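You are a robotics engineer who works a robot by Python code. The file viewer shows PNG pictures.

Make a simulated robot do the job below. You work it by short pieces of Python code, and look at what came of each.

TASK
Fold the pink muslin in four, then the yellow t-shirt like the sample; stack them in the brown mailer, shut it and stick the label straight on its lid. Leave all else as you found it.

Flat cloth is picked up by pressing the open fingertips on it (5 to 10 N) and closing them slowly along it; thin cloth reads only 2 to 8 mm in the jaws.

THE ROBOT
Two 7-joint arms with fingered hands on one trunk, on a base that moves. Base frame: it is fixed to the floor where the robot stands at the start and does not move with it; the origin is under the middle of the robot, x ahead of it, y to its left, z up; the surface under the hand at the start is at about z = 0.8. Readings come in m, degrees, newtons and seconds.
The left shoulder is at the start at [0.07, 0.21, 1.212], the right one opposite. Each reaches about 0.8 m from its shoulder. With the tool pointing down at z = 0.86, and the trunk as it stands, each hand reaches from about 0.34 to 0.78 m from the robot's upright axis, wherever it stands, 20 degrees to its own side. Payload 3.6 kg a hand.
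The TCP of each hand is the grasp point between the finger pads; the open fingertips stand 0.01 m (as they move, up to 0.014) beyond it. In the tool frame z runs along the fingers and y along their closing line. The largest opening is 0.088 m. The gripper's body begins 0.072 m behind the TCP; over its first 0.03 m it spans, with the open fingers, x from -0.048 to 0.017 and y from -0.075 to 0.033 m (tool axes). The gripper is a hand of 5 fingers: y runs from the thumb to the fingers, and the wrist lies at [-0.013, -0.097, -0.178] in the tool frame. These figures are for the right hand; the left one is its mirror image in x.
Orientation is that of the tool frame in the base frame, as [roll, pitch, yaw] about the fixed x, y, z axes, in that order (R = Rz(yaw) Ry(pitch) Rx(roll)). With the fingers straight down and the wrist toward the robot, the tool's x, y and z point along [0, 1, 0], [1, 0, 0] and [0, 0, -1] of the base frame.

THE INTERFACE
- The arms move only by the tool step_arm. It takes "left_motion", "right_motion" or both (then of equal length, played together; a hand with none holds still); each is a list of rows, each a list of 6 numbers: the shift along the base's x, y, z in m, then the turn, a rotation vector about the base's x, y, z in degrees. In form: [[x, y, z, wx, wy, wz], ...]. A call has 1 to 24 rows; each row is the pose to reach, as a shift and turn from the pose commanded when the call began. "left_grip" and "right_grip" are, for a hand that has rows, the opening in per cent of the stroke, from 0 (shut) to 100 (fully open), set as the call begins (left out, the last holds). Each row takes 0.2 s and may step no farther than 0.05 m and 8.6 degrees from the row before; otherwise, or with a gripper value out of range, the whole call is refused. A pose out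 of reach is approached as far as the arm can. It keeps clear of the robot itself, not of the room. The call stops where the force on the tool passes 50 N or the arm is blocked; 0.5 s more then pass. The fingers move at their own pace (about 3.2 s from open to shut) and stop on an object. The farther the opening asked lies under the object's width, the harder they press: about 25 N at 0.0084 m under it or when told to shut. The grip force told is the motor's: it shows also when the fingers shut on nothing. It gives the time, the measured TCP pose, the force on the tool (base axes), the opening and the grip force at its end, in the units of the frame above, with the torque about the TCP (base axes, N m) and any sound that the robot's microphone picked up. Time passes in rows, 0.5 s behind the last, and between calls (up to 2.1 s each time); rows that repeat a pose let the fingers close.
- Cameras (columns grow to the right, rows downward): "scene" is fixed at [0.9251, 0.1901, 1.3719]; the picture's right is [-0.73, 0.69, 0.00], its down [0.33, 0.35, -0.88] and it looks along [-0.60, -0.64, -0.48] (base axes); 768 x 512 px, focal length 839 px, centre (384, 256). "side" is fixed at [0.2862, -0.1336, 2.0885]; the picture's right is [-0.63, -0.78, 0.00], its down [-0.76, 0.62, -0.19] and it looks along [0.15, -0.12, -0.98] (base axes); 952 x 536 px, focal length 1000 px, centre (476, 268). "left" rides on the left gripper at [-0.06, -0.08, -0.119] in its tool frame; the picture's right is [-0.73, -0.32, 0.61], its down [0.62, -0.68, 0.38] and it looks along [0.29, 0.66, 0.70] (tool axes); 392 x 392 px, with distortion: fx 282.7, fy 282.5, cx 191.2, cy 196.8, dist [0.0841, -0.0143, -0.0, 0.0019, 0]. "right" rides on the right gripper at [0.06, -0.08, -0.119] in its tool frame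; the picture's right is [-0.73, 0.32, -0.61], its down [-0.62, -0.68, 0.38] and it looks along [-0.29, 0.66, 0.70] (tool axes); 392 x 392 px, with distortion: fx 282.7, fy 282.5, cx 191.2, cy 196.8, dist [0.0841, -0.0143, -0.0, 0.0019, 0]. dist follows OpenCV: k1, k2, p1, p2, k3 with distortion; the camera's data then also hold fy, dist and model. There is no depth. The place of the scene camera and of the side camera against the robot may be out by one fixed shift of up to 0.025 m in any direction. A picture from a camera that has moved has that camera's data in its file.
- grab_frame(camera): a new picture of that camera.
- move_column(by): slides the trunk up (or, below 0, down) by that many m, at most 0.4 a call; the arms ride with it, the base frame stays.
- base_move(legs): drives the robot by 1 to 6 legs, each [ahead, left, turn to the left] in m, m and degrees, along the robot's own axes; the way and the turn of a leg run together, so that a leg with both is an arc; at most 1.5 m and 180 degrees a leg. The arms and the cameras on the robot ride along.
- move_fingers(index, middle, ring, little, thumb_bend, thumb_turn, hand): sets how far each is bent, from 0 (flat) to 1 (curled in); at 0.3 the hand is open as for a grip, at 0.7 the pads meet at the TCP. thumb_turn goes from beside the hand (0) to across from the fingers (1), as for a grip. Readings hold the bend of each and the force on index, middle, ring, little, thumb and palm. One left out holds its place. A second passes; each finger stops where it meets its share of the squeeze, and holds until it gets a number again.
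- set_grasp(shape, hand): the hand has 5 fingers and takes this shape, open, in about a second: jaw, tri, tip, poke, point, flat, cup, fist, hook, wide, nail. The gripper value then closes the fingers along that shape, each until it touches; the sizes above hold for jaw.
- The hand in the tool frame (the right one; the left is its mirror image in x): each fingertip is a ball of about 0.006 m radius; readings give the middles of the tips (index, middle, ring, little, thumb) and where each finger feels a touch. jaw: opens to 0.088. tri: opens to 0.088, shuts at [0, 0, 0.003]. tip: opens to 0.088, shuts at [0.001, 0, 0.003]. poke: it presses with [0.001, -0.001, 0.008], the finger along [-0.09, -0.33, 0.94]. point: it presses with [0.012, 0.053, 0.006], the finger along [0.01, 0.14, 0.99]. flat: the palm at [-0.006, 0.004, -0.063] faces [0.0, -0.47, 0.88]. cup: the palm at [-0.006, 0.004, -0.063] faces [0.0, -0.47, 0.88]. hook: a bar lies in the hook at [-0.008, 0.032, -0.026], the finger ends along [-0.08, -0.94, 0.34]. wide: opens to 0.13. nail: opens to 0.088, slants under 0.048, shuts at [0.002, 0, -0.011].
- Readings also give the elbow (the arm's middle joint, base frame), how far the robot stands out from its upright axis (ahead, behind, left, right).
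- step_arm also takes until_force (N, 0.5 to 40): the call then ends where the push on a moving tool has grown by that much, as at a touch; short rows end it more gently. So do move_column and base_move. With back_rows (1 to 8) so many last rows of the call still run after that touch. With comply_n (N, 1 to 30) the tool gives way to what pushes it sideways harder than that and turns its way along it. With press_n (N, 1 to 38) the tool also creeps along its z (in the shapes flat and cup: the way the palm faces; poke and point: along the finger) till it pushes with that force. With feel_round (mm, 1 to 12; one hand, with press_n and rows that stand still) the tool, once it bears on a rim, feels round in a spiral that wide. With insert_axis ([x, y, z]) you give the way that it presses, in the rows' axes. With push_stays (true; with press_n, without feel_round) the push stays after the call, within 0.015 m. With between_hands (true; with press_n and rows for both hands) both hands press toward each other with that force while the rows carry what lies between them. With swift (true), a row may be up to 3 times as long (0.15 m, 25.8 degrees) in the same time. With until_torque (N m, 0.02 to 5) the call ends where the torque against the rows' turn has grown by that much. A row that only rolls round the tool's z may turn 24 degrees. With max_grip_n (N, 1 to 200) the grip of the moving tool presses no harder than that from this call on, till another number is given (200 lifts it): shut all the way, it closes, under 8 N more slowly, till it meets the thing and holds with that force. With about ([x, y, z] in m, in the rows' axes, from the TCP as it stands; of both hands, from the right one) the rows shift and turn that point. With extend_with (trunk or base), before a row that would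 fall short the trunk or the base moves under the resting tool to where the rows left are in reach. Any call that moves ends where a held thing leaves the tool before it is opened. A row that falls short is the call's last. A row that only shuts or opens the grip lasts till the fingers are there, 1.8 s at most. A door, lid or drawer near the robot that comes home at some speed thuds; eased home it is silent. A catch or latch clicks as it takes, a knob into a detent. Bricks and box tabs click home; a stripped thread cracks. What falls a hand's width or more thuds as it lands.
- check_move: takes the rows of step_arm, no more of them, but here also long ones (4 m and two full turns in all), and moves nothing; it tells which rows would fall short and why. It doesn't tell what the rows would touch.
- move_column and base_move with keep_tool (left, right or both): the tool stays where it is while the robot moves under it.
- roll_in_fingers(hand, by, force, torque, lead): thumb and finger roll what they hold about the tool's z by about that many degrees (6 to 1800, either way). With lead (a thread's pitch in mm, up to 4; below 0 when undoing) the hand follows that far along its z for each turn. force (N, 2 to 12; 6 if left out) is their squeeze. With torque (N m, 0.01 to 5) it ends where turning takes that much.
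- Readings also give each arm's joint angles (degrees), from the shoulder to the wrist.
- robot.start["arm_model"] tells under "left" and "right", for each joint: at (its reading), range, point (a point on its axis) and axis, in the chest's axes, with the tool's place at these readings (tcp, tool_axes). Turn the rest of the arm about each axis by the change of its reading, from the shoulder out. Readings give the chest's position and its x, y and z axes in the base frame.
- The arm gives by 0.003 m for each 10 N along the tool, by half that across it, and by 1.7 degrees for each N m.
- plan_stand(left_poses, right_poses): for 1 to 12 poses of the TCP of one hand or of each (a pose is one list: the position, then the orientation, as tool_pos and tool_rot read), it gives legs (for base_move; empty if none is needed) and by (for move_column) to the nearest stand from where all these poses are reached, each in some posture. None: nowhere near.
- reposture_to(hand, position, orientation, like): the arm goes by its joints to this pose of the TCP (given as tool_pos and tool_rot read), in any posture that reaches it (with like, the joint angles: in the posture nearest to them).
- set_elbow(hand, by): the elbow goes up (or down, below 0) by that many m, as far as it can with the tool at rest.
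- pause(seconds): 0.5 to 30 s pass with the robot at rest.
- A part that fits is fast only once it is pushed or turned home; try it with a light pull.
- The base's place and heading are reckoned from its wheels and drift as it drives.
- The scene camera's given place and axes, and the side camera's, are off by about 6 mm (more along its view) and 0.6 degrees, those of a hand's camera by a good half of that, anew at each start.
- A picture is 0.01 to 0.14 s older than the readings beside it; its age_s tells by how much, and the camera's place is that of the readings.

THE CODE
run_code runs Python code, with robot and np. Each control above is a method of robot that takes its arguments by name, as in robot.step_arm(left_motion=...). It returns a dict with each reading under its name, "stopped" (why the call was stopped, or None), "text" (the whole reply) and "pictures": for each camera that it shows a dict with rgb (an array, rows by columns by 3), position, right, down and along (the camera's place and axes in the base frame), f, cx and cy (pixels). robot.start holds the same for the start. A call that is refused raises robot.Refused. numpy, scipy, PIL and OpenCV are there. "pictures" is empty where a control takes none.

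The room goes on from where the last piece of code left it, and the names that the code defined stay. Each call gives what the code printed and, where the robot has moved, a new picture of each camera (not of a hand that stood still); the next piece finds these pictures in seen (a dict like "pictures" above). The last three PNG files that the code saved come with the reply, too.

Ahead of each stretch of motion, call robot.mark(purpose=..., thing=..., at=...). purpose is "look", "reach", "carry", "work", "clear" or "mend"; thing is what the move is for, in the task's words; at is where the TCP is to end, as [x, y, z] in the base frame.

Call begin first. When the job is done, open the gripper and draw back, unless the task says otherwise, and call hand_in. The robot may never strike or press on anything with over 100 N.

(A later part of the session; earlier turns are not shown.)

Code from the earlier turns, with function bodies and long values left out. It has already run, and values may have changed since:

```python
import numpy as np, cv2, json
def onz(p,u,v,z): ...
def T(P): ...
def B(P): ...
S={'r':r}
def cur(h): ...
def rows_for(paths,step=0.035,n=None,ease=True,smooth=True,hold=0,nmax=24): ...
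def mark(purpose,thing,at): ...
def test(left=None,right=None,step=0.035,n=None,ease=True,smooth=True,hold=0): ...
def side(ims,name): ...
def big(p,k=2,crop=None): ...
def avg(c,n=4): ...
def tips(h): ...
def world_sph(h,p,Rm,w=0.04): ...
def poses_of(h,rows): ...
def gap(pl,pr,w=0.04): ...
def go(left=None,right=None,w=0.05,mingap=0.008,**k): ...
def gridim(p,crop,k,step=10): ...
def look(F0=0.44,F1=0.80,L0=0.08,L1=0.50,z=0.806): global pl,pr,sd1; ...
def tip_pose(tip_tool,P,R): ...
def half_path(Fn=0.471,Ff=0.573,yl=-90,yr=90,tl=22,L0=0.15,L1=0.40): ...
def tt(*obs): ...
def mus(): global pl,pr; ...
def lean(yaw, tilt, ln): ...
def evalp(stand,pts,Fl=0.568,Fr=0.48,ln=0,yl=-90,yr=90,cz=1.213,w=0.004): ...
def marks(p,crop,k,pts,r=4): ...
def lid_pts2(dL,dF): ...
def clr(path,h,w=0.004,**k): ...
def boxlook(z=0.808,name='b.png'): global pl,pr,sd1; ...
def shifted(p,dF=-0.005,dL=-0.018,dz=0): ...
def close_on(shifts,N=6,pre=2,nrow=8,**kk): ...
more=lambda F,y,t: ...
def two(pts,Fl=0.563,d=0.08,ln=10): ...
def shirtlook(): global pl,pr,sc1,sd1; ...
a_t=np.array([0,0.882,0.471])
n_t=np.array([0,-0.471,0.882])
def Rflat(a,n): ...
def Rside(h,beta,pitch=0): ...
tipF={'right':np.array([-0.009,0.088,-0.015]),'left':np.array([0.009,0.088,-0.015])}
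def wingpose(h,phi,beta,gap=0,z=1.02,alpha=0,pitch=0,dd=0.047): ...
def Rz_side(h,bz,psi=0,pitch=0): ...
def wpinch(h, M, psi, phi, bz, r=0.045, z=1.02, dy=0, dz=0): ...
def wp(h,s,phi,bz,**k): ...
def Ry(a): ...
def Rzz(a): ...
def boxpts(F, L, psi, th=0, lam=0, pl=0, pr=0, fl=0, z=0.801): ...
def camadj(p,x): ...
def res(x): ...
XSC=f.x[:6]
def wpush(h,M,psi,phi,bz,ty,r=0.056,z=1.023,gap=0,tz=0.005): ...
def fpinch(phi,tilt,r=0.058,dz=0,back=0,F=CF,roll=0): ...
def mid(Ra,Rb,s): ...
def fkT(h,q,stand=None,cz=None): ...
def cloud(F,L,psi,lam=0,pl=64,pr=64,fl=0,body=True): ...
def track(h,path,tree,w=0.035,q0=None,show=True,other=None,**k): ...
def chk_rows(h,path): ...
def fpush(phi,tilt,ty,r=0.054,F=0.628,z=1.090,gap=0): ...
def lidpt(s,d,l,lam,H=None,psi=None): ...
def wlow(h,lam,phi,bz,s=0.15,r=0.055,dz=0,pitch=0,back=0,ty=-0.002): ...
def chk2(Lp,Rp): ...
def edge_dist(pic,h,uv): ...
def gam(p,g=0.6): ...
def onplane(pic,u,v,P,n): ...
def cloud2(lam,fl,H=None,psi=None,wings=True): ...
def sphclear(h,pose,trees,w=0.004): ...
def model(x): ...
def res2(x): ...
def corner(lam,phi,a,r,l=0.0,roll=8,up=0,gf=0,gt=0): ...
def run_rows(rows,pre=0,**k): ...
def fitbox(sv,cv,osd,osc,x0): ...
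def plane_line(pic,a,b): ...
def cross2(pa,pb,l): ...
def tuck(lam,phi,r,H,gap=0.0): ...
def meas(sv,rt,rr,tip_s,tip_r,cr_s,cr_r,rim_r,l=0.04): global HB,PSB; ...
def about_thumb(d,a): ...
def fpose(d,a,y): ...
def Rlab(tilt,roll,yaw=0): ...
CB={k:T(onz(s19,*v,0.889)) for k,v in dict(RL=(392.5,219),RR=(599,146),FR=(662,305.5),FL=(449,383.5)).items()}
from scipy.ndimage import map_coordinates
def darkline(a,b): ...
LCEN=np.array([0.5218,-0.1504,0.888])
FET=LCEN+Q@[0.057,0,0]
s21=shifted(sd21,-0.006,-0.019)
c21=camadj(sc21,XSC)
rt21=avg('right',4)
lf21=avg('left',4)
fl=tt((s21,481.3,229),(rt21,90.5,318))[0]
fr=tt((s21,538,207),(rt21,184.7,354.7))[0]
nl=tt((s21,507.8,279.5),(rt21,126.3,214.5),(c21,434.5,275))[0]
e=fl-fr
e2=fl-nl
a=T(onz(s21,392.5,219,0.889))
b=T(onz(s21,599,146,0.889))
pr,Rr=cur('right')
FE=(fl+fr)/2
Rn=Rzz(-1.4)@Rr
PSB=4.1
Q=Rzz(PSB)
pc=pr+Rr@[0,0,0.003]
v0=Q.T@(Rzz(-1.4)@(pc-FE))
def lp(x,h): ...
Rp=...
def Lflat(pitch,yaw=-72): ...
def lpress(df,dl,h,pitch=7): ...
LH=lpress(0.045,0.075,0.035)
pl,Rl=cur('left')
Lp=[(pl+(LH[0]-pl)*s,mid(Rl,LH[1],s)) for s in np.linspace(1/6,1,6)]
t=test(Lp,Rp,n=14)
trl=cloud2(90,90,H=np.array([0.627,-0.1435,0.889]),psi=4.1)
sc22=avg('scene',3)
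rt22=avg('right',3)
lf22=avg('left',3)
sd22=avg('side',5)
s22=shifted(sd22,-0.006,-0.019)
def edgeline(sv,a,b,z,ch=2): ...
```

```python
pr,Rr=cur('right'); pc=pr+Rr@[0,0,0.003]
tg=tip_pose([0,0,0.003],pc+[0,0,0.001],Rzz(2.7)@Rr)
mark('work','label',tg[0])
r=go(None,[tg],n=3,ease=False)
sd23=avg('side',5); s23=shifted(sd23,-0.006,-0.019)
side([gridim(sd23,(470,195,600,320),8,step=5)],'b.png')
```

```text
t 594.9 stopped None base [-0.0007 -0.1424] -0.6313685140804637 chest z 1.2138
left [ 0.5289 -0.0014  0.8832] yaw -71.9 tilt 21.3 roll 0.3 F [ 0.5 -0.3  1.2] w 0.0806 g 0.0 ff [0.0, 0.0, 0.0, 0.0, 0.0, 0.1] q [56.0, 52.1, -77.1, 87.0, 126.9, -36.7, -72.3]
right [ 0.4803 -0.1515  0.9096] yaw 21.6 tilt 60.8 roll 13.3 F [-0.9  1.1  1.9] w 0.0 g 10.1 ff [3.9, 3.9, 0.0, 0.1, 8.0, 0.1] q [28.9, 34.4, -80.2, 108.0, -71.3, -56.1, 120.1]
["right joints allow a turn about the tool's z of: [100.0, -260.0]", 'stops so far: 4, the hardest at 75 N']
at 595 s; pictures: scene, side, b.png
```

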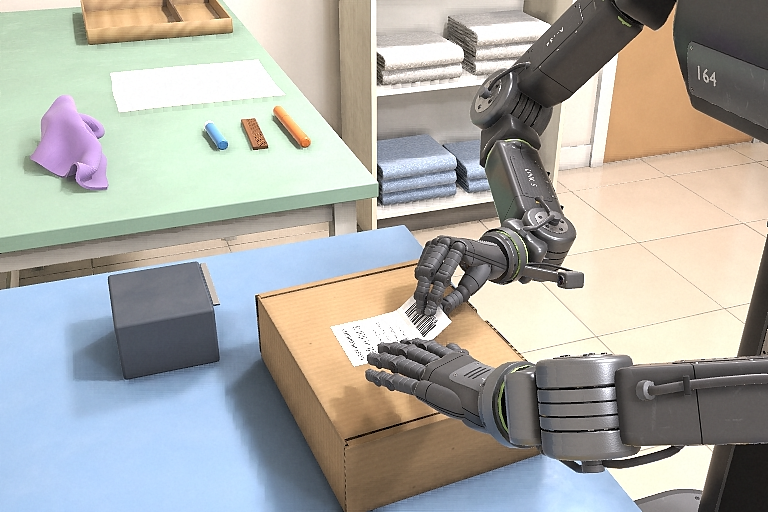

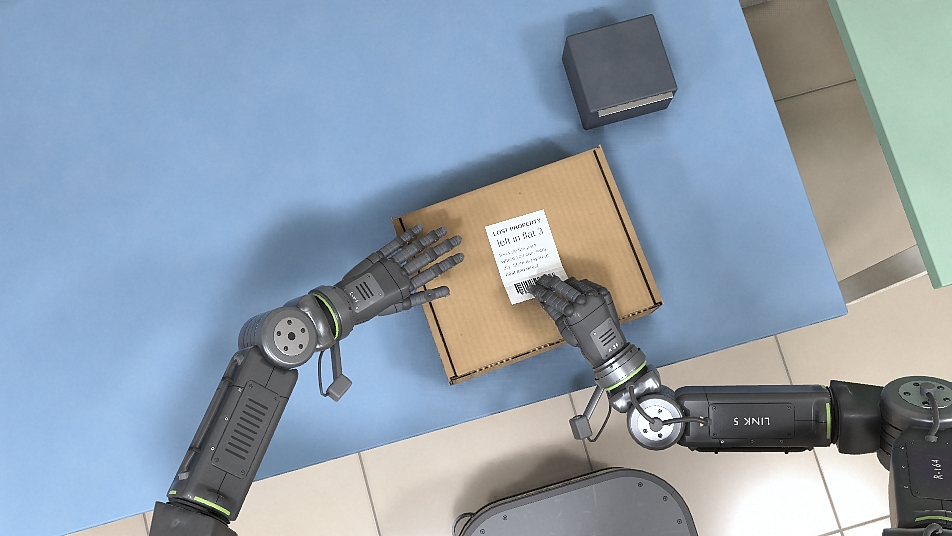

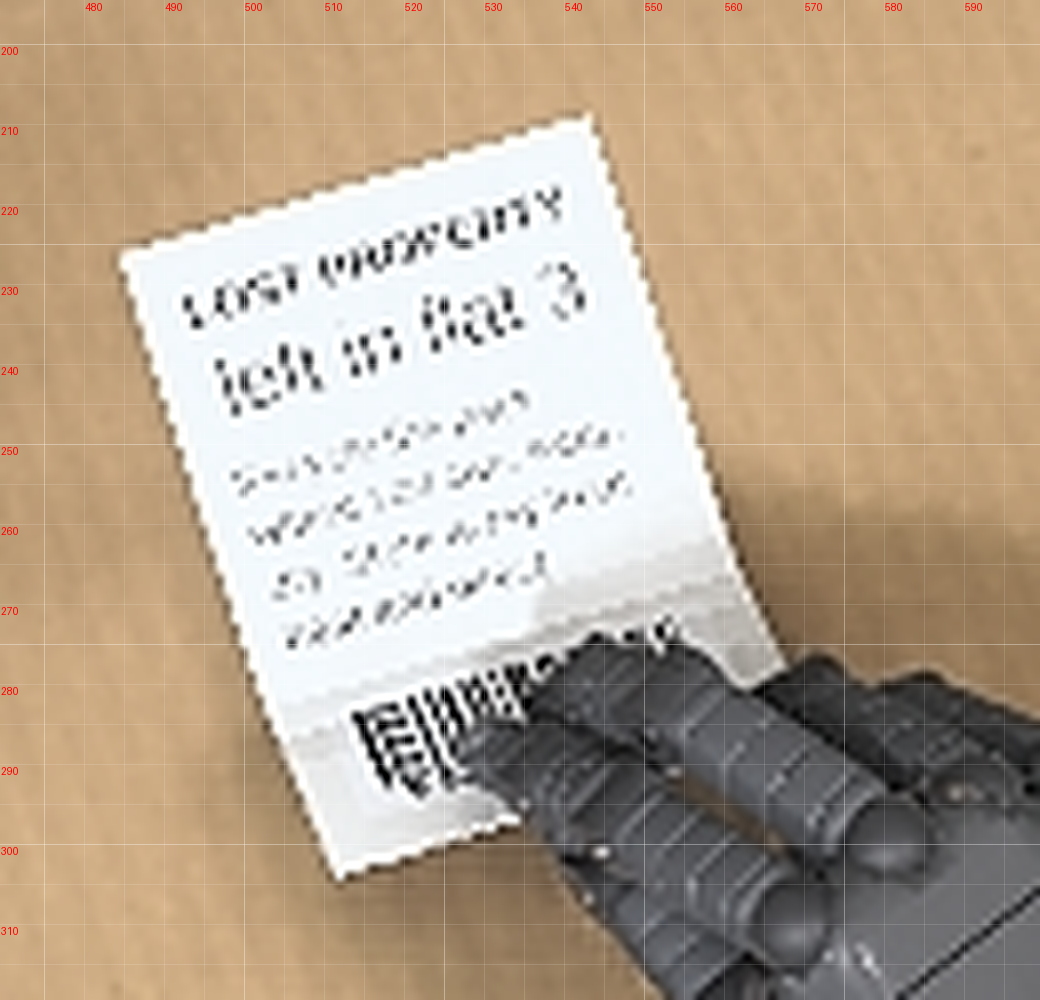

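```python
print('far',edgeline(s23,(485,226.5),(543,209),0.888),'left',edgeline(s23,(485,226.5),(502.5,277),0.889),'right',edgeline(s23,(543,209),(560.5,258),0.889))
print('box rear',edgeline(s23,(440,202),(595,147.5),0.889,0),'right wall',edgeline(s23,(600.5,146),(663,304),0.889,0))
print('before: box rear',edgeline(s22,(440,202),(595,148),0.889,0),'right wall',edgeline(s22,(600,147),(662,304),0.889,0))
lf23=avg('left',4); rt23=avg('right',4); side([big(lf23,5,(140,0,310,190)),big(gam(rt23),4,(90,180,300,340))],'c.png')
```

```text
far (np.float64(1.36), array([ 0.5791, -0.1521])) left (np.float64(1.63), array([ 0.5441, -0.1147])) right (np.float64(1.51), array([ 0.5469, -0.1906]))
box rear (np.float64(4.19), array([ 0.6305, -0.1715])) right wall (np.float64(4.14), array([ 0.531 , -0.2893]))
before: box rear (np.float64(4.1), array([ 0.6302, -0.1714])) right wall (np.float64(4.0), array([ 0.5307, -0.2886]))
at 595 s; pictures: c.png
```

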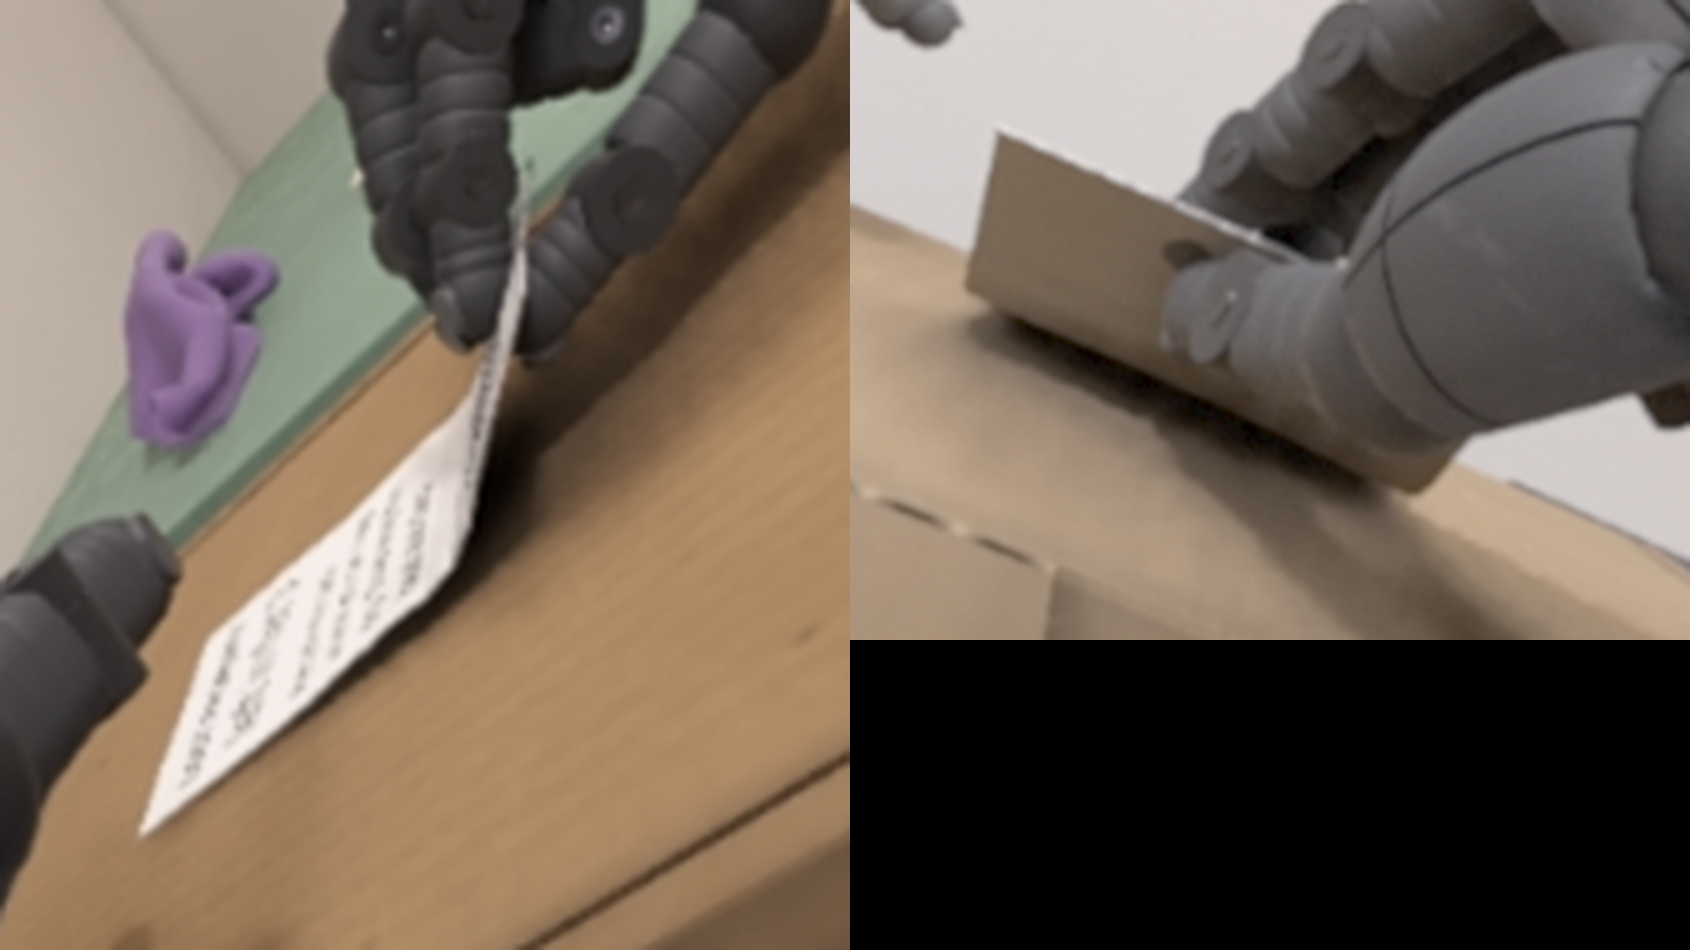

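```python
pr,Rr=cur('right'); pl,Rl=cur('left'); Q=Rzz(PSB)
FW=(CB['FL']+CB['FR'])/2+[0.0003,-0.0008,0]; print(FW)
Rs=Rlab(48,20,8)
stop=tip_pose([-0.008,0.0135,0.003],FW+Q@[-0.011,-0.035,-0.022],Rs)
Rp=[(pr+Q@[-0.03,0,0.003],Rr),(np.array([0.41,-0.175,0.912]),mid(Rr,Rs,0.6)),(stop[0]+[-0.004,0,0.022],Rs),stop]
LH=lpress(0.045,-0.024,0.010,pitch=6)
Lp=[(pl+(LH[0]-pl)*s+[0,0,dz],mid(Rl,LH[1],s)) for s,dz in ((0.15,0.003),(0.6,0.01),(0.85,0.007),(1,0))]
t=test(Lp,Rp,step=0.02); print(t[1:],len(t[0]['right_motion'])); assert t[1]
print([sphclear('right',p,trl,0.014)[0][0] for p in poses_of('right',t[0]['right_motion'])],[sphclear('right',p,trl,0.014)[1][0] for p in poses_of('right',t[0]['right_motion'])])
def flat_pts(pose):
    p,R=pose; tp=np.array(S['r']['left_fingertips']); base=np.array([[-0.012,0.015,-0.056],[0.006,0.018,-0.055],[0.022,0.015,-0.057],[0.038,0.01,-0.06],[-0.015,-0.03,-0.08]])
    pts=np.vstack([a+(b-a)*s for a,b in zip(tp,base) for s in (0,0.33,0.66,1)]); return p+pts@R.T
def fgap(pL,pR,w=0.014):
    b,rb=world_sph('right',*pR,w); a=flat_pts(pL); return round(float((np.linalg.norm(a[:,None]-b[None],axis=2)-rb[None]-0.009).min()),3)
print([fgap(a,b) for a,b in zip(poses_of('left',t[0]['left_motion']),poses_of('right',t[0]['right_motion']))])
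END=lpress(-0.05,-0.027,0,pitch=6); print('end',fgap(END,stop),gap(END,stop,0.014),chk2([LH,END],[stop,stop]))
rows_next=t[0]
```

```text
[ 0.4148 -0.1585  0.889 ]
(True, ['every row is in reach']) 9
[0.007, 0.009, 0.006, 0.004, 0.013, 0.013, 0.009, 0.008, 0.005] [0.002, 0.004, 0.004, 0.009, 0.022, 0.018, 0.018, 0.02, 0.019]
[0.08, 0.086, 0.091, 0.094, 0.1, 0.111, 0.117, 0.114, 0.112]
end 0.031 (0.054, 15, 16) ['every row is in reach']
at 595 s; pictures: scene, side
```

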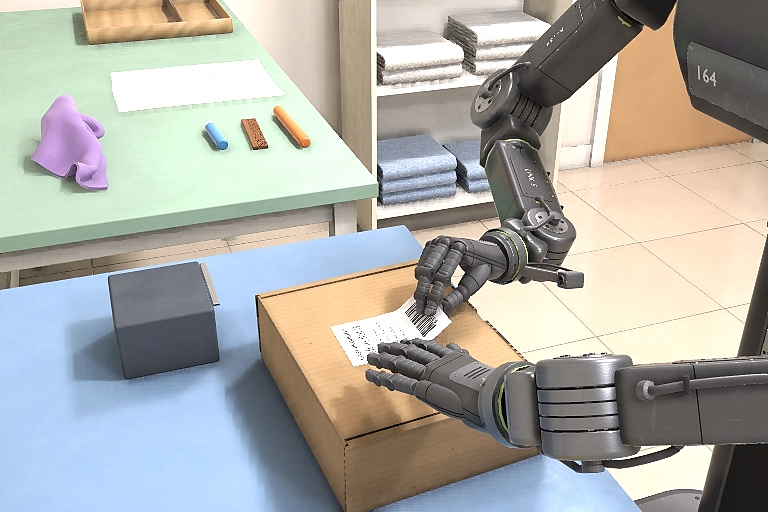

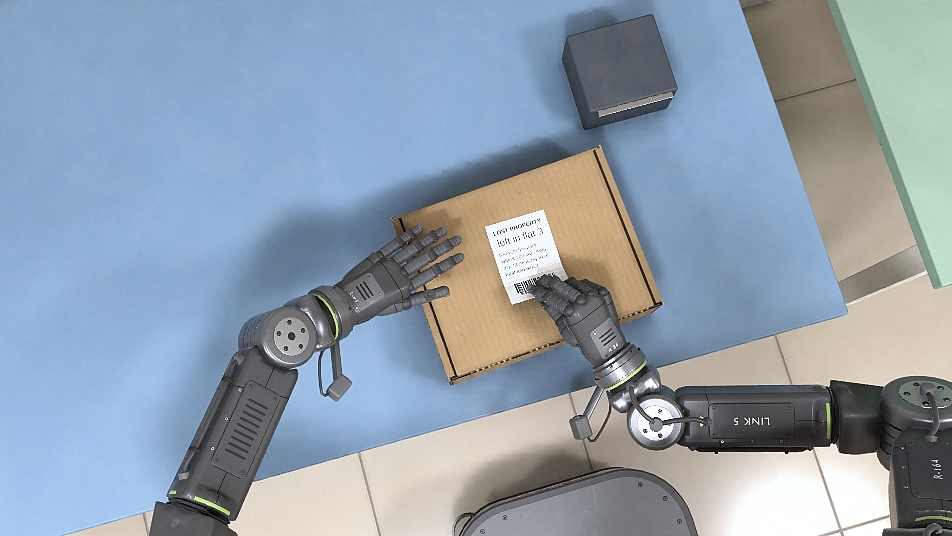

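```python
Rp=[(pr+Q@[-0.03,0,0.005],Rr),(np.array([0.405,-0.175,0.915]),mid(Rr,Rs,0.6)),(stop[0]+[-0.005,0,0.022],Rs),stop]
t=test(Lp,Rp,step=0.02); assert t[1]
mark('clear','label',stop[0])
r=run_rows(t[0],pre=2,right_grip=16)
print(r.get('right_touch'),r.get('left_touch'))
```

```text
t 599.6 stopped stopped in row 11 (right hand): the force on the tool passed its limit at 52 N (the readings are from after the stop); the commanded pose is now the measured one base [-0.0007 -0.1424] -0.6313685140804637 chest z 1.2131
left [ 0.5355 -0.1001  0.858 ] yaw -71.9 tilt 21.9 roll -0.1 F [ 0.9 -0.5  0.5] w 0.0806 g 0.0 ff [0.1, 0.0, 0.1, 0.0, 0.0, 0.0] q [58.2, 38.7, -83.5, 82.8, 119.6, -27.6, -63.3]
right [ 0.3888 -0.1869  0.8933] yaw 23.5 tilt 50.7 roll 14.1 F [-0.4  6.7 22.3] w 0.0131 g 0.0 ff [0.0, 0.6, 0.0, 0.0, 21.2, 0.0] q [22.5, 47.7, -84.3, 124.6, -67.0, -56.2, 114.9]
["left joints allow a turn about the tool's z of: [110.0, -10.0]", "right joints allow a turn about the tool's z of: [100.0, -260.0]", 'stops so far: 5, the hardest at 75 N', 'stopped in row 11 (right hand): the force on the tool passed its limit at 52 N (the readings are from after the stop); the commanded pose is now the measured one']
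[None, [-0.0088, 0.0032, 0.0036], None, None, [-0.0042, -0.0115, 0.0024]] None
at 600 s; hardest force stop 52 N; pictures: scene, right, left, side
```

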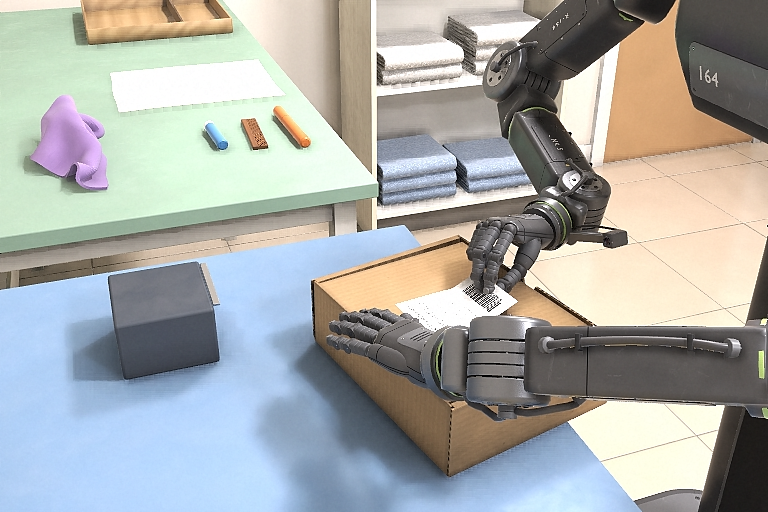

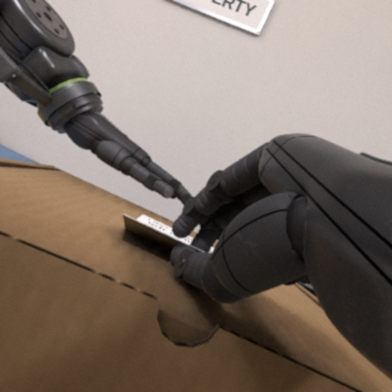

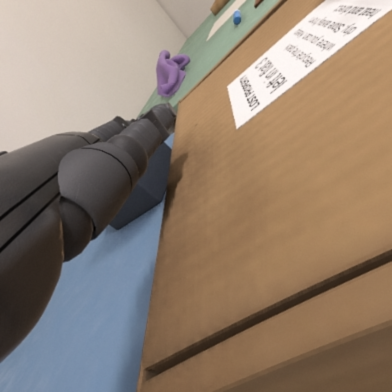

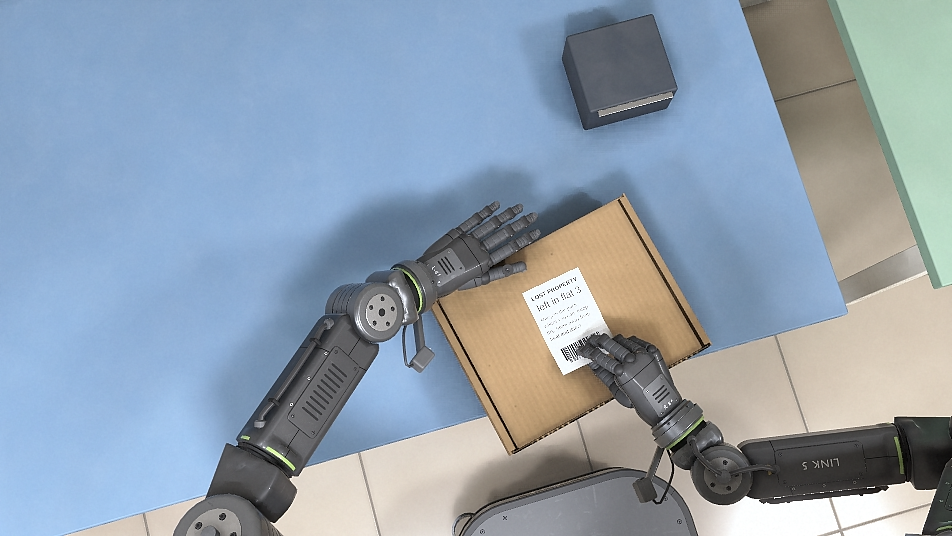

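```python
sd24=avg('side',4); s24=shifted(sd24,-0.006,-0.019); sc24=avg('scene',4); c24=camadj(sc24,XSC); rt24=avg('right',4)
r=S['r']; print(r['right_fingertips'],r['right_bend'],r['right_wrist_torque']); print(np.round(tips('right'),4))
CB2={k:T(onz(s24,*v,0.889)) for k,v in dict(RR=(623,193),FR=(711,345),FL=(509,454)).items()}; print({k:np.round(v,4).tolist() for k,v in CB2.items()})
side([big(sc24,7,(390,205,560,345))],'a.png'); side([big(gam(rt24),6,(100,170,290,350))],'b.png'); side([gridim(sd24,(420,180,730,470),3.5)],'c.png')
```

```text
[[0.0071, 0.0102, 0.0045], [-0.0083, 0.0083, 0.0021], [-0.0211, -0.0061, -0.0473], [-0.0312, -0.0061, -0.0525], [0.0012, -0.0062, 0.0001]] [0.65, 0.7, 0.95, 0.97, 0.64, 1.0] [-0.13, 0.33, -0.15]
[[ 0.3957 -0.1778  0.8999]
 [ 0.3988 -0.1927  0.8962]
 [ 0.3623 -0.2274  0.9126]
 [ 0.3628 -0.2388  0.9134]
 [ 0.3844 -0.1863  0.8889]]
{'RR': [0.5724, -0.2907, 0.889], 'FR': [0.3634, -0.3367, 0.889], 'FL': [0.305, -0.0671, 0.889]}
at 600 s; pictures: a.png, b.png, c.png
```

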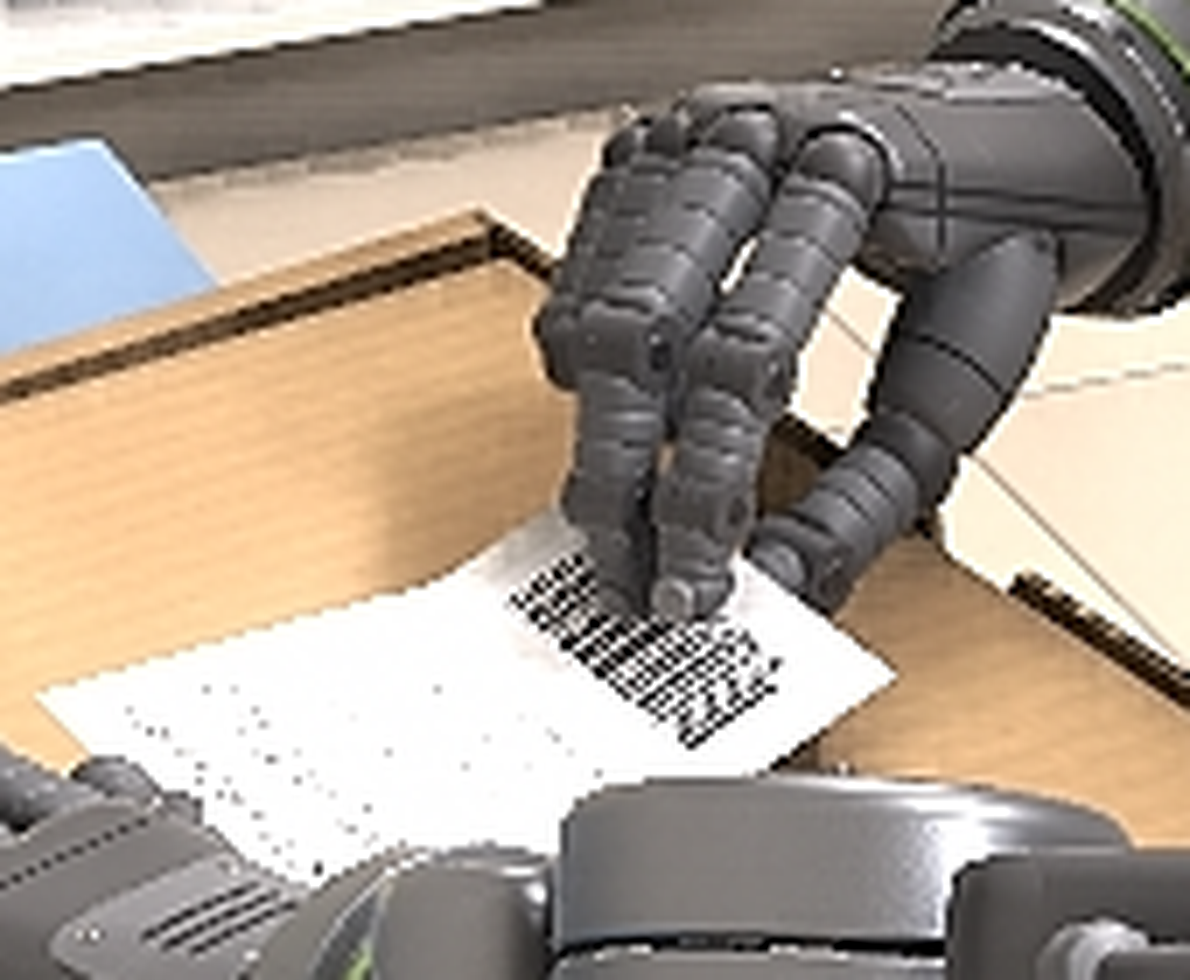

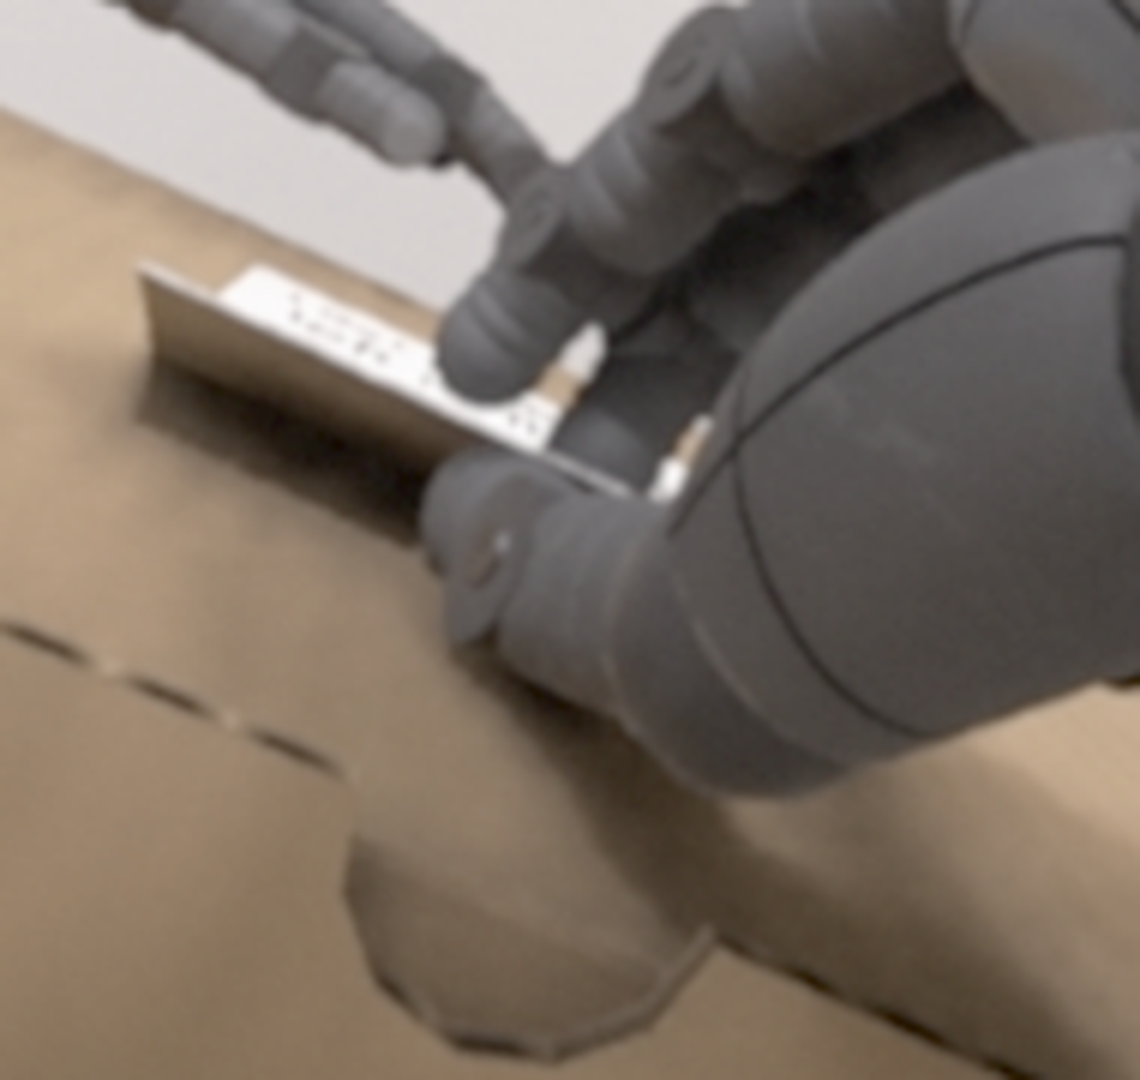

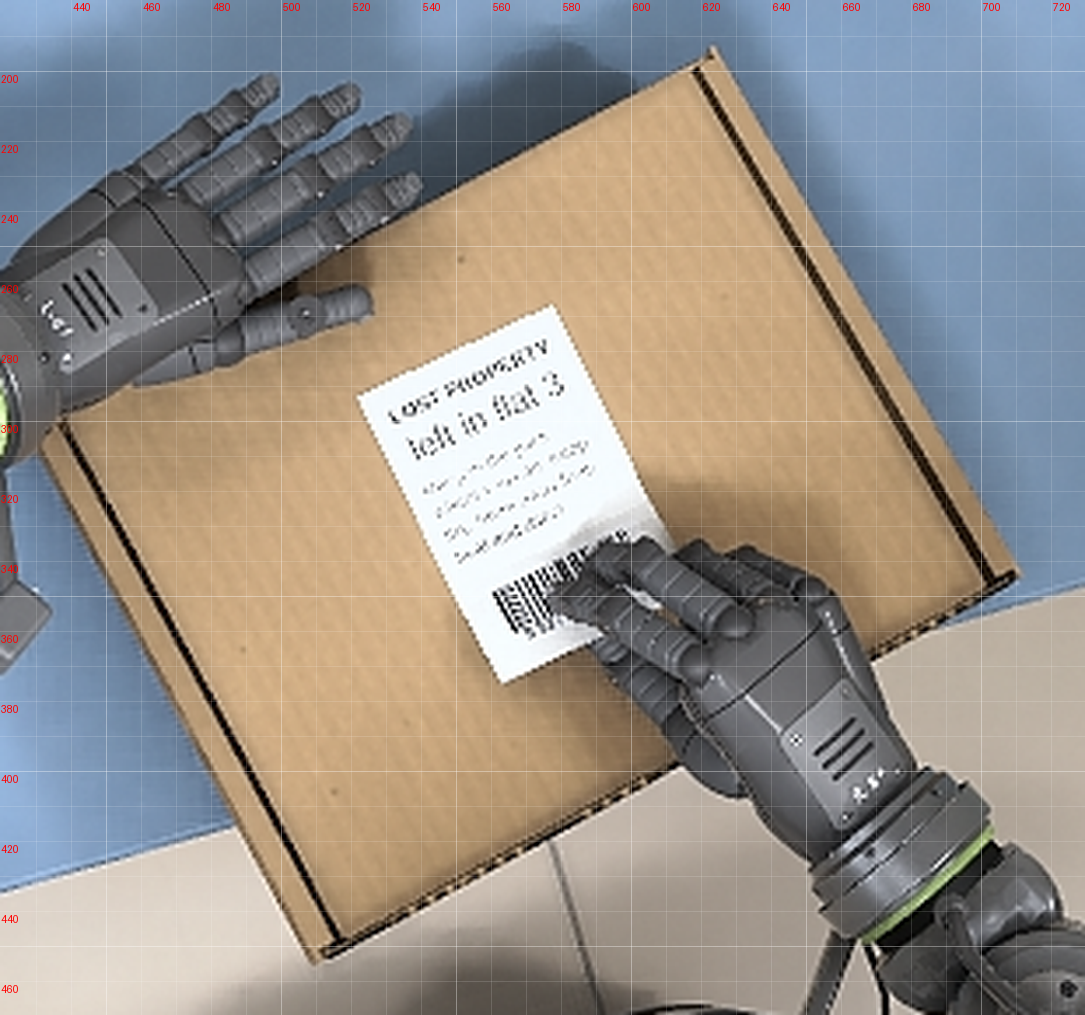

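```python
C2=(CB2['RR']+CB2['FL'])/2; e=CB2['FL']-CB2['FR']; PS2=np.degrees(np.arctan2(-e[0],e[1])); Q2=Rzz(PS2); print(C2,PS2)
fa=T(onz(s24,521.5,293,0.886)); fb=T(onz(s24,577.5,266.5,0.886)); FE2=(fa+fb)/2; print('label far edge',np.round(Q2.T@(FE2-C2),4),np.degrees(np.arctan2(fb[0]-fa[0],fa[1]-fb[1])))
def lp2(df,dl,h,pitch=6): return tip_pose(tipF['left'],FE2+Q2@[df,dl,0.006+h],Lflat(pitch,-72+PS2-4))
pr,Rr=cur('right'); pl,Rl=cur('left')
H1=lp2(-0.012,-0.020,0.010)
Lp=[((pl+H1[0])/2+[0,0,0.005],mid(Rl,H1[1],0.5)),H1]; Rp=[(pr+[0,0,0.002],Rr),(pr+[0,0,0.0025],Rr)]
print(fgap(lp2(-0.012,-0.020,0),(pr,Rr)),gap(H1,(pr,Rr),0.014))
t=test(Lp,Rp,step=0.022); print(t[1:]); assert t[1]
mark('mend','brown mailer',H1[0])
r=run_rows(t[0])
if r['stopped'] is None:
    r=go([lp2(-0.012,-0.020,-0.008)],None,n=6,ease=False,until_force=6)
print(r.get('left_touch'),r.get('right_touch')); print(np.round(tips('left'),4))
```

```text
[ 0.4387 -0.1789  0.889 ] 12.216286270320861
label far edge [ 0.0542 -0.0053 -0.003 ] 9.873347687209755
0.014 (0.045, 14, 16)
(True, ['every row is in reach'])
t 601.5 stopped None base [-0.0007 -0.1424] -0.6313685140804637 chest z 1.2173
left [ 0.4441 -0.1319  0.8548] yaw -63.7 tilt 21.9 roll -0.2 F [0.3 0.  0.8] w 0.0806 g 0.0 ff [0.1, 0.1, 0.0, 0.0, 0.0, 0.0] q [91.2, 31.1, -139.6, 108.4, 126.6, 22.5, -41.5]
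right [ 0.3893 -0.1885  0.8934] yaw 23.4 tilt 50.5 roll 14.1 F [-2.   1.3  7.3] w 0.0099 g 0.5 ff [0.0, 0.1, 0.1, 0.0, 6.3, 0.1] q [22.2, 47.5, -84.3, 124.0, -67.4, -56.2, 115.2]
["left joints allow a turn about the tool's z of: [10.0, -30.0]", "right joints allow a turn about the tool's z of: [100.0, -260.0]", 'stops so far: 5, the hardest at 75 N']
t 603.3 stopped None base [-0.0007 -0.1424] -0.6313685140804637 chest z 1.2145
left [ 0.4432 -0.1304  0.8382] yaw -63.7 tilt 22.4 roll 0.2 F [ 0.6 -0.2  3.6] w 0.0 g 0.1 ff [0.0, 1.1, 0.9, 0.1, 0.1, 0.0] q [84.6, 34.4, -133.3, 106.5, 127.3, 19.2, -48.2]
right [ 0.3892 -0.188   0.8947] yaw 23.5 tilt 50.7 roll 14.1 F [-1.2  2.6 12.1] w 0.0115 g 0.0 ff [0.0, 0.1, 0.0, 0.1, 10.0, 0.0] q [22.4, 47.7, -84.2, 124.7, -66.9, -56.2, 114.6]
["left joints allow a turn about the tool's z of: [10.0, -40.0]", 'stops so far: 5, the hardest at 75 N']
[None, [0.0091, 0.0891, -0.0131], [0.0281, 0.081, -0.0165], None, None] [None, None, None, None, [-0.0028, -0.0125, 0.0032]]
[[ 0.464  -0.195   0.8897]
 [ 0.4849 -0.1963  0.8895]
 [ 0.4975 -0.1802  0.8894]
 [ 0.506  -0.1525  0.8904]
 [ 0.4254 -0.1711  0.8939]]
at 603 s; pictures: scene, left, side
```

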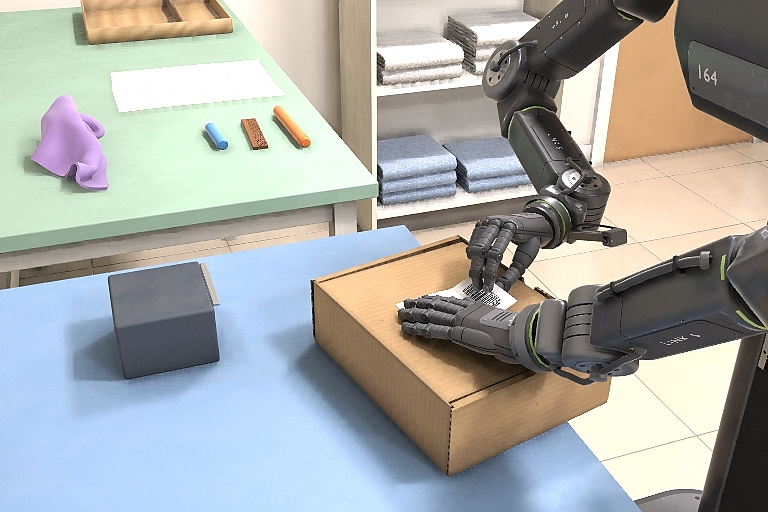

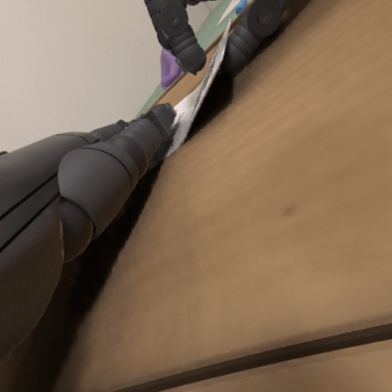

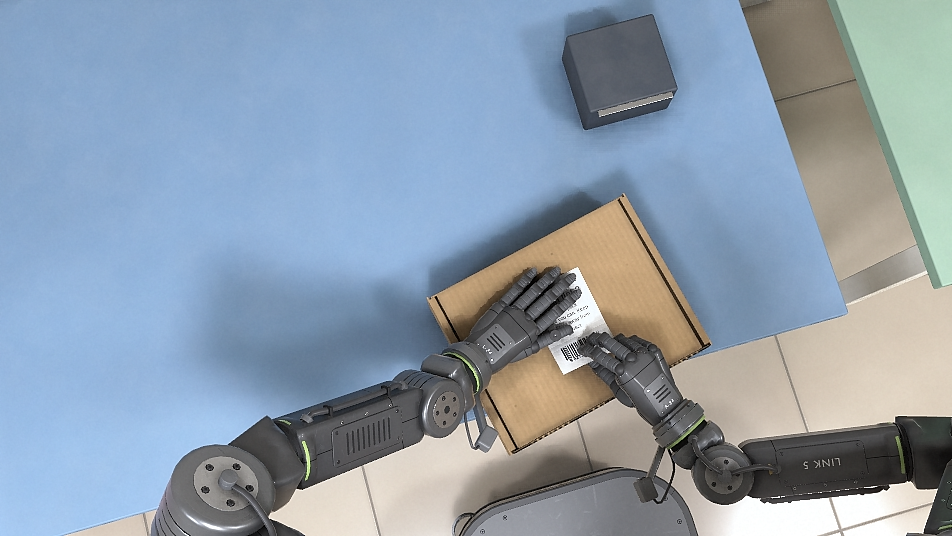

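```python
C3=np.array([0.5245,-0.140,0.889]); PS3=0.5
def rigid(pose,s,dz=0):
    M=Rzz(s*(PS3-PS2)); return (C2+s*(C3-C2)+M@(pose[0]-C2)+[0,0,dz],M@pose[1])
pl=cur('left'); pr=cur('right')
Lp=[rigid(pl,0.1,-0.002),rigid(pl,0.5,-0.002),rigid(pl,1,-0.002)]; Rp=[rigid(pr,0.1,0.0),rigid(pr,0.5,0.0003),rigid(pr,1,0.0005)]
t=test(Lp,Rp,n=12); print(t[1:]); assert t[1]
mark('mend','brown mailer',Rp[-1][0])
r=run_rows(t[0],until_force=15)
print(r.get('left_touch'),r.get('right_touch'))
lf25=avg('left',4); rt25=avg('right',4); side([big(gam(lf25),5,(130,0,300,170)),big(gam(rt25),5,(100,180,280,350))],'c.png')
```

```text
(True, ['every row is in reach'])
t 605.2 stopped stopped in row 5 (right hand): the force on the tool changed by as much as was asked; the commanded pose now lies on the row's line, as far along as the tool got base [-0.0005 -0.1424] -0.6313685140804637 chest z 1.2143
left [ 0.4646 -0.1254  0.8391] yaw -67.3 tilt 23.4 roll 0.2 F [ 0.5 -0.9  5. ] w 0.0 g 0.0 ff [0.1, 2.5, 1.0, 0.1, 0.0, 0.0] q [73.9, 40.2, -116.7, 100.5, 107.7, 4.2, -38.5]
right [ 0.4092 -0.1774  0.9006] yaw 20.9 tilt 50.5 roll 14.3 F [ 3.2  1.1 12.8] w 0.0131 g 0.0 ff [0.0, 0.0, 0.0, 0.1, 10.8, 0.0] q [23.3, 43.8, -82.0, 123.3, -62.6, -57.9, 110.7]
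["left joints allow a turn about the tool's z of: [0.0, -40.0]", "right joints allow a turn about the tool's z of: [90.0, -130.0]", 'stops so far: 5, the hardest at 75 N', "stopped in row 5 (right hand): the force on the tool changed by as much as was asked; the commanded pose now lies on the row's line, as far along as the tool got"]
[None, [0.01, 0.0868, -0.0113], [0.0279, 0.0802, -0.015], None, None] [None, None, None, None, [-0.0051, -0.0146, 0.0088]]
at 605 s; pictures: scene, right, left, side, c.png
```

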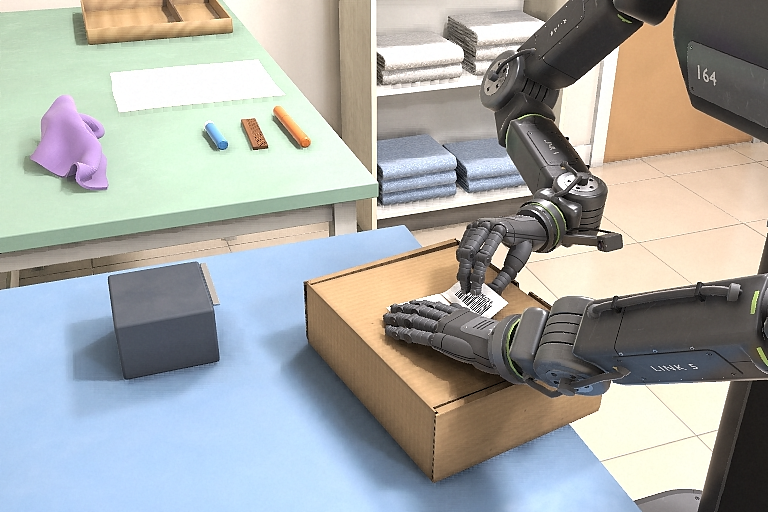

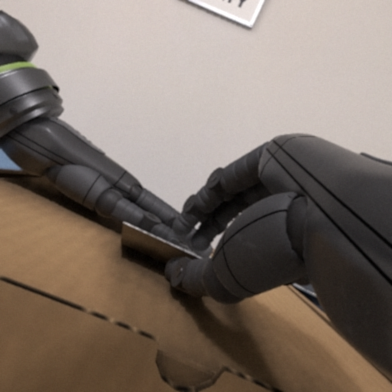

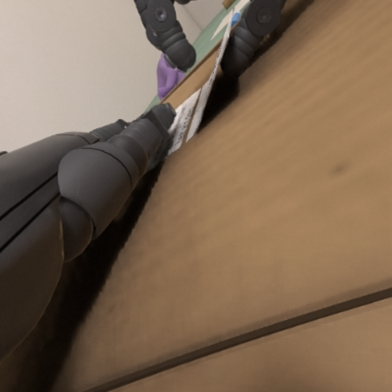

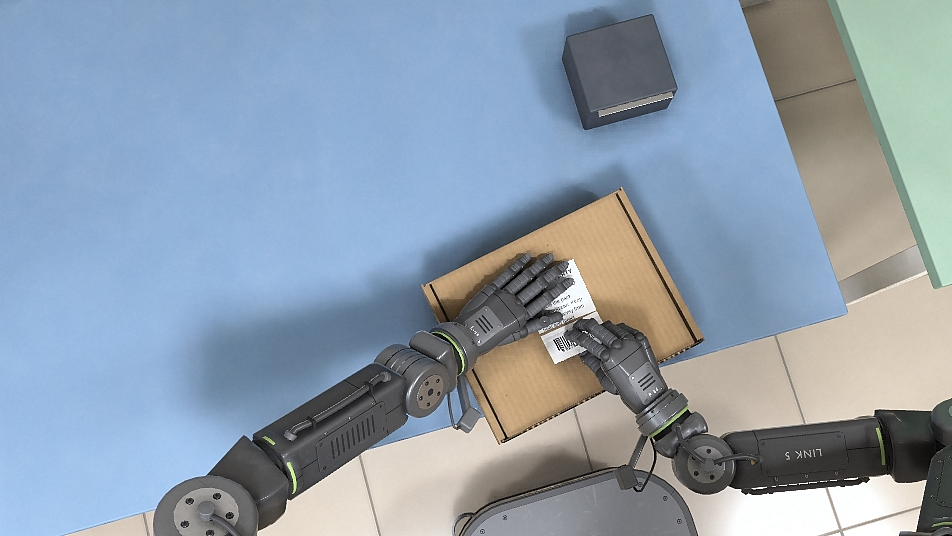

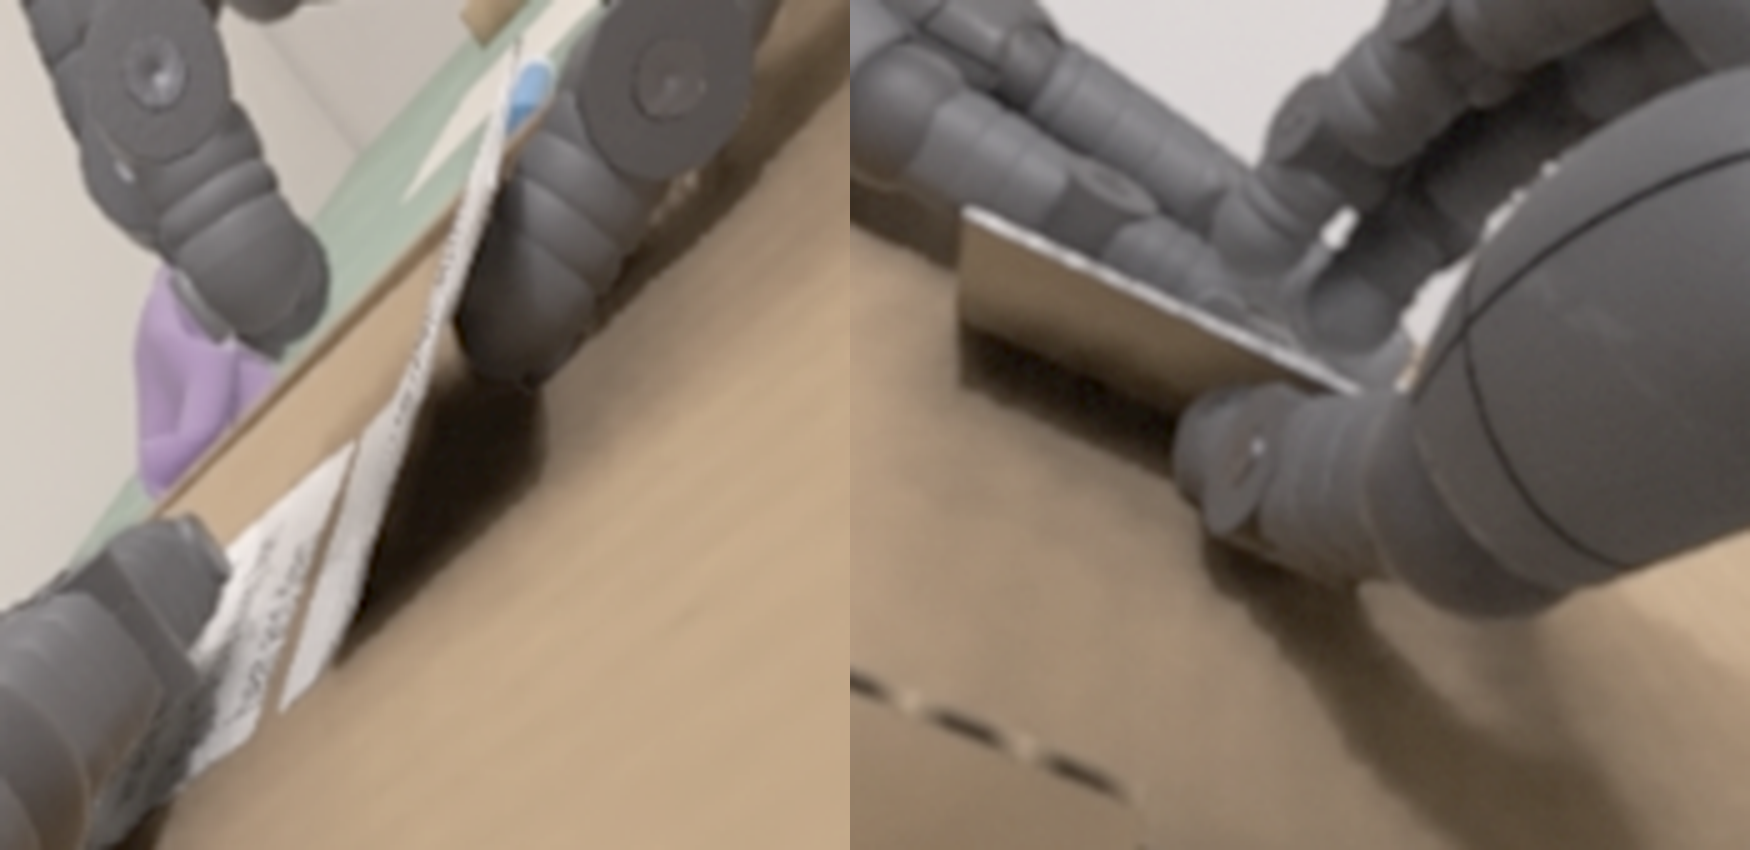

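```python
pl,Rl=cur('left'); pr,Rr=cur('right'); Qb=Rzz(9.5)
Lp=[(pl+[0,0,-0.0035],Rl),(pl+[0,0,-0.0036],Rl),(pl+[0,0,-0.0037],Rl)]
Rp=[(pr+Qb@[-0.005,0,0.004],Rr),(pr+Qb@[-0.016,0,0.009],Rr),(pr+Qb@[-0.034,0,0.014],Rr)]
rows=rows_for({'right':Rp},n=8,ease=False); rows['left_motion']=[list(B(np.array([0,0,-0.0035])))+[0,0,0]]*8
print([l for l in robot.check_move(**rows)['text'].split('\n') if 'fingertips' not in l])
mark('mend','label',Rp[-1][0])
r=run_rows(rows,until_force=12)
print(r.get('left_touch'),r.get('right_touch'))
lf25=avg('left',4); rt25=avg('right',4); side([big(gam(lf25),5,(130,0,300,170)),big(gam(rt25),5,(100,180,280,350))],'c.png')
```

```text
['every row is in reach']
t 607.4 stopped None base [-0.0007 -0.1424] -0.6313685140804637 chest z 1.2144
left [ 0.4646 -0.1261  0.8385] yaw -67.2 tilt 23.9 roll 0.3 F [1.8 0.2 8.8] w 0.0 g 0.0 ff [0.9, 3.3, 3.6, 0.0, 0.0, 0.1] q [72.4, 40.5, -115.1, 100.2, 106.5, 4.0, -38.3]
right [ 0.3737 -0.1831  0.9115] yaw 20.9 tilt 50.3 roll 14.3 F [-1.3  1.1  1.7] w 0.0118 g 0.1 ff [0.0, 0.0, 0.0, 0.0, 0.0, 0.0] q [19.4, 46.5, -83.1, 129.4, -65.2, -60.7, 108.2]
["left joints allow a turn about the tool's z of: [0.0, -40.0]", "right joints allow a turn about the tool's z of: [90.0, -130.0]", 'stops so far: 5, the hardest at 75 N']
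[[-0.0096, 0.0788, -0.0163], [0.0086, 0.0863, -0.0122], [0.0271, 0.0798, -0.0153], None, None] None
at 607 s; pictures: scene, right, side, c.png
```

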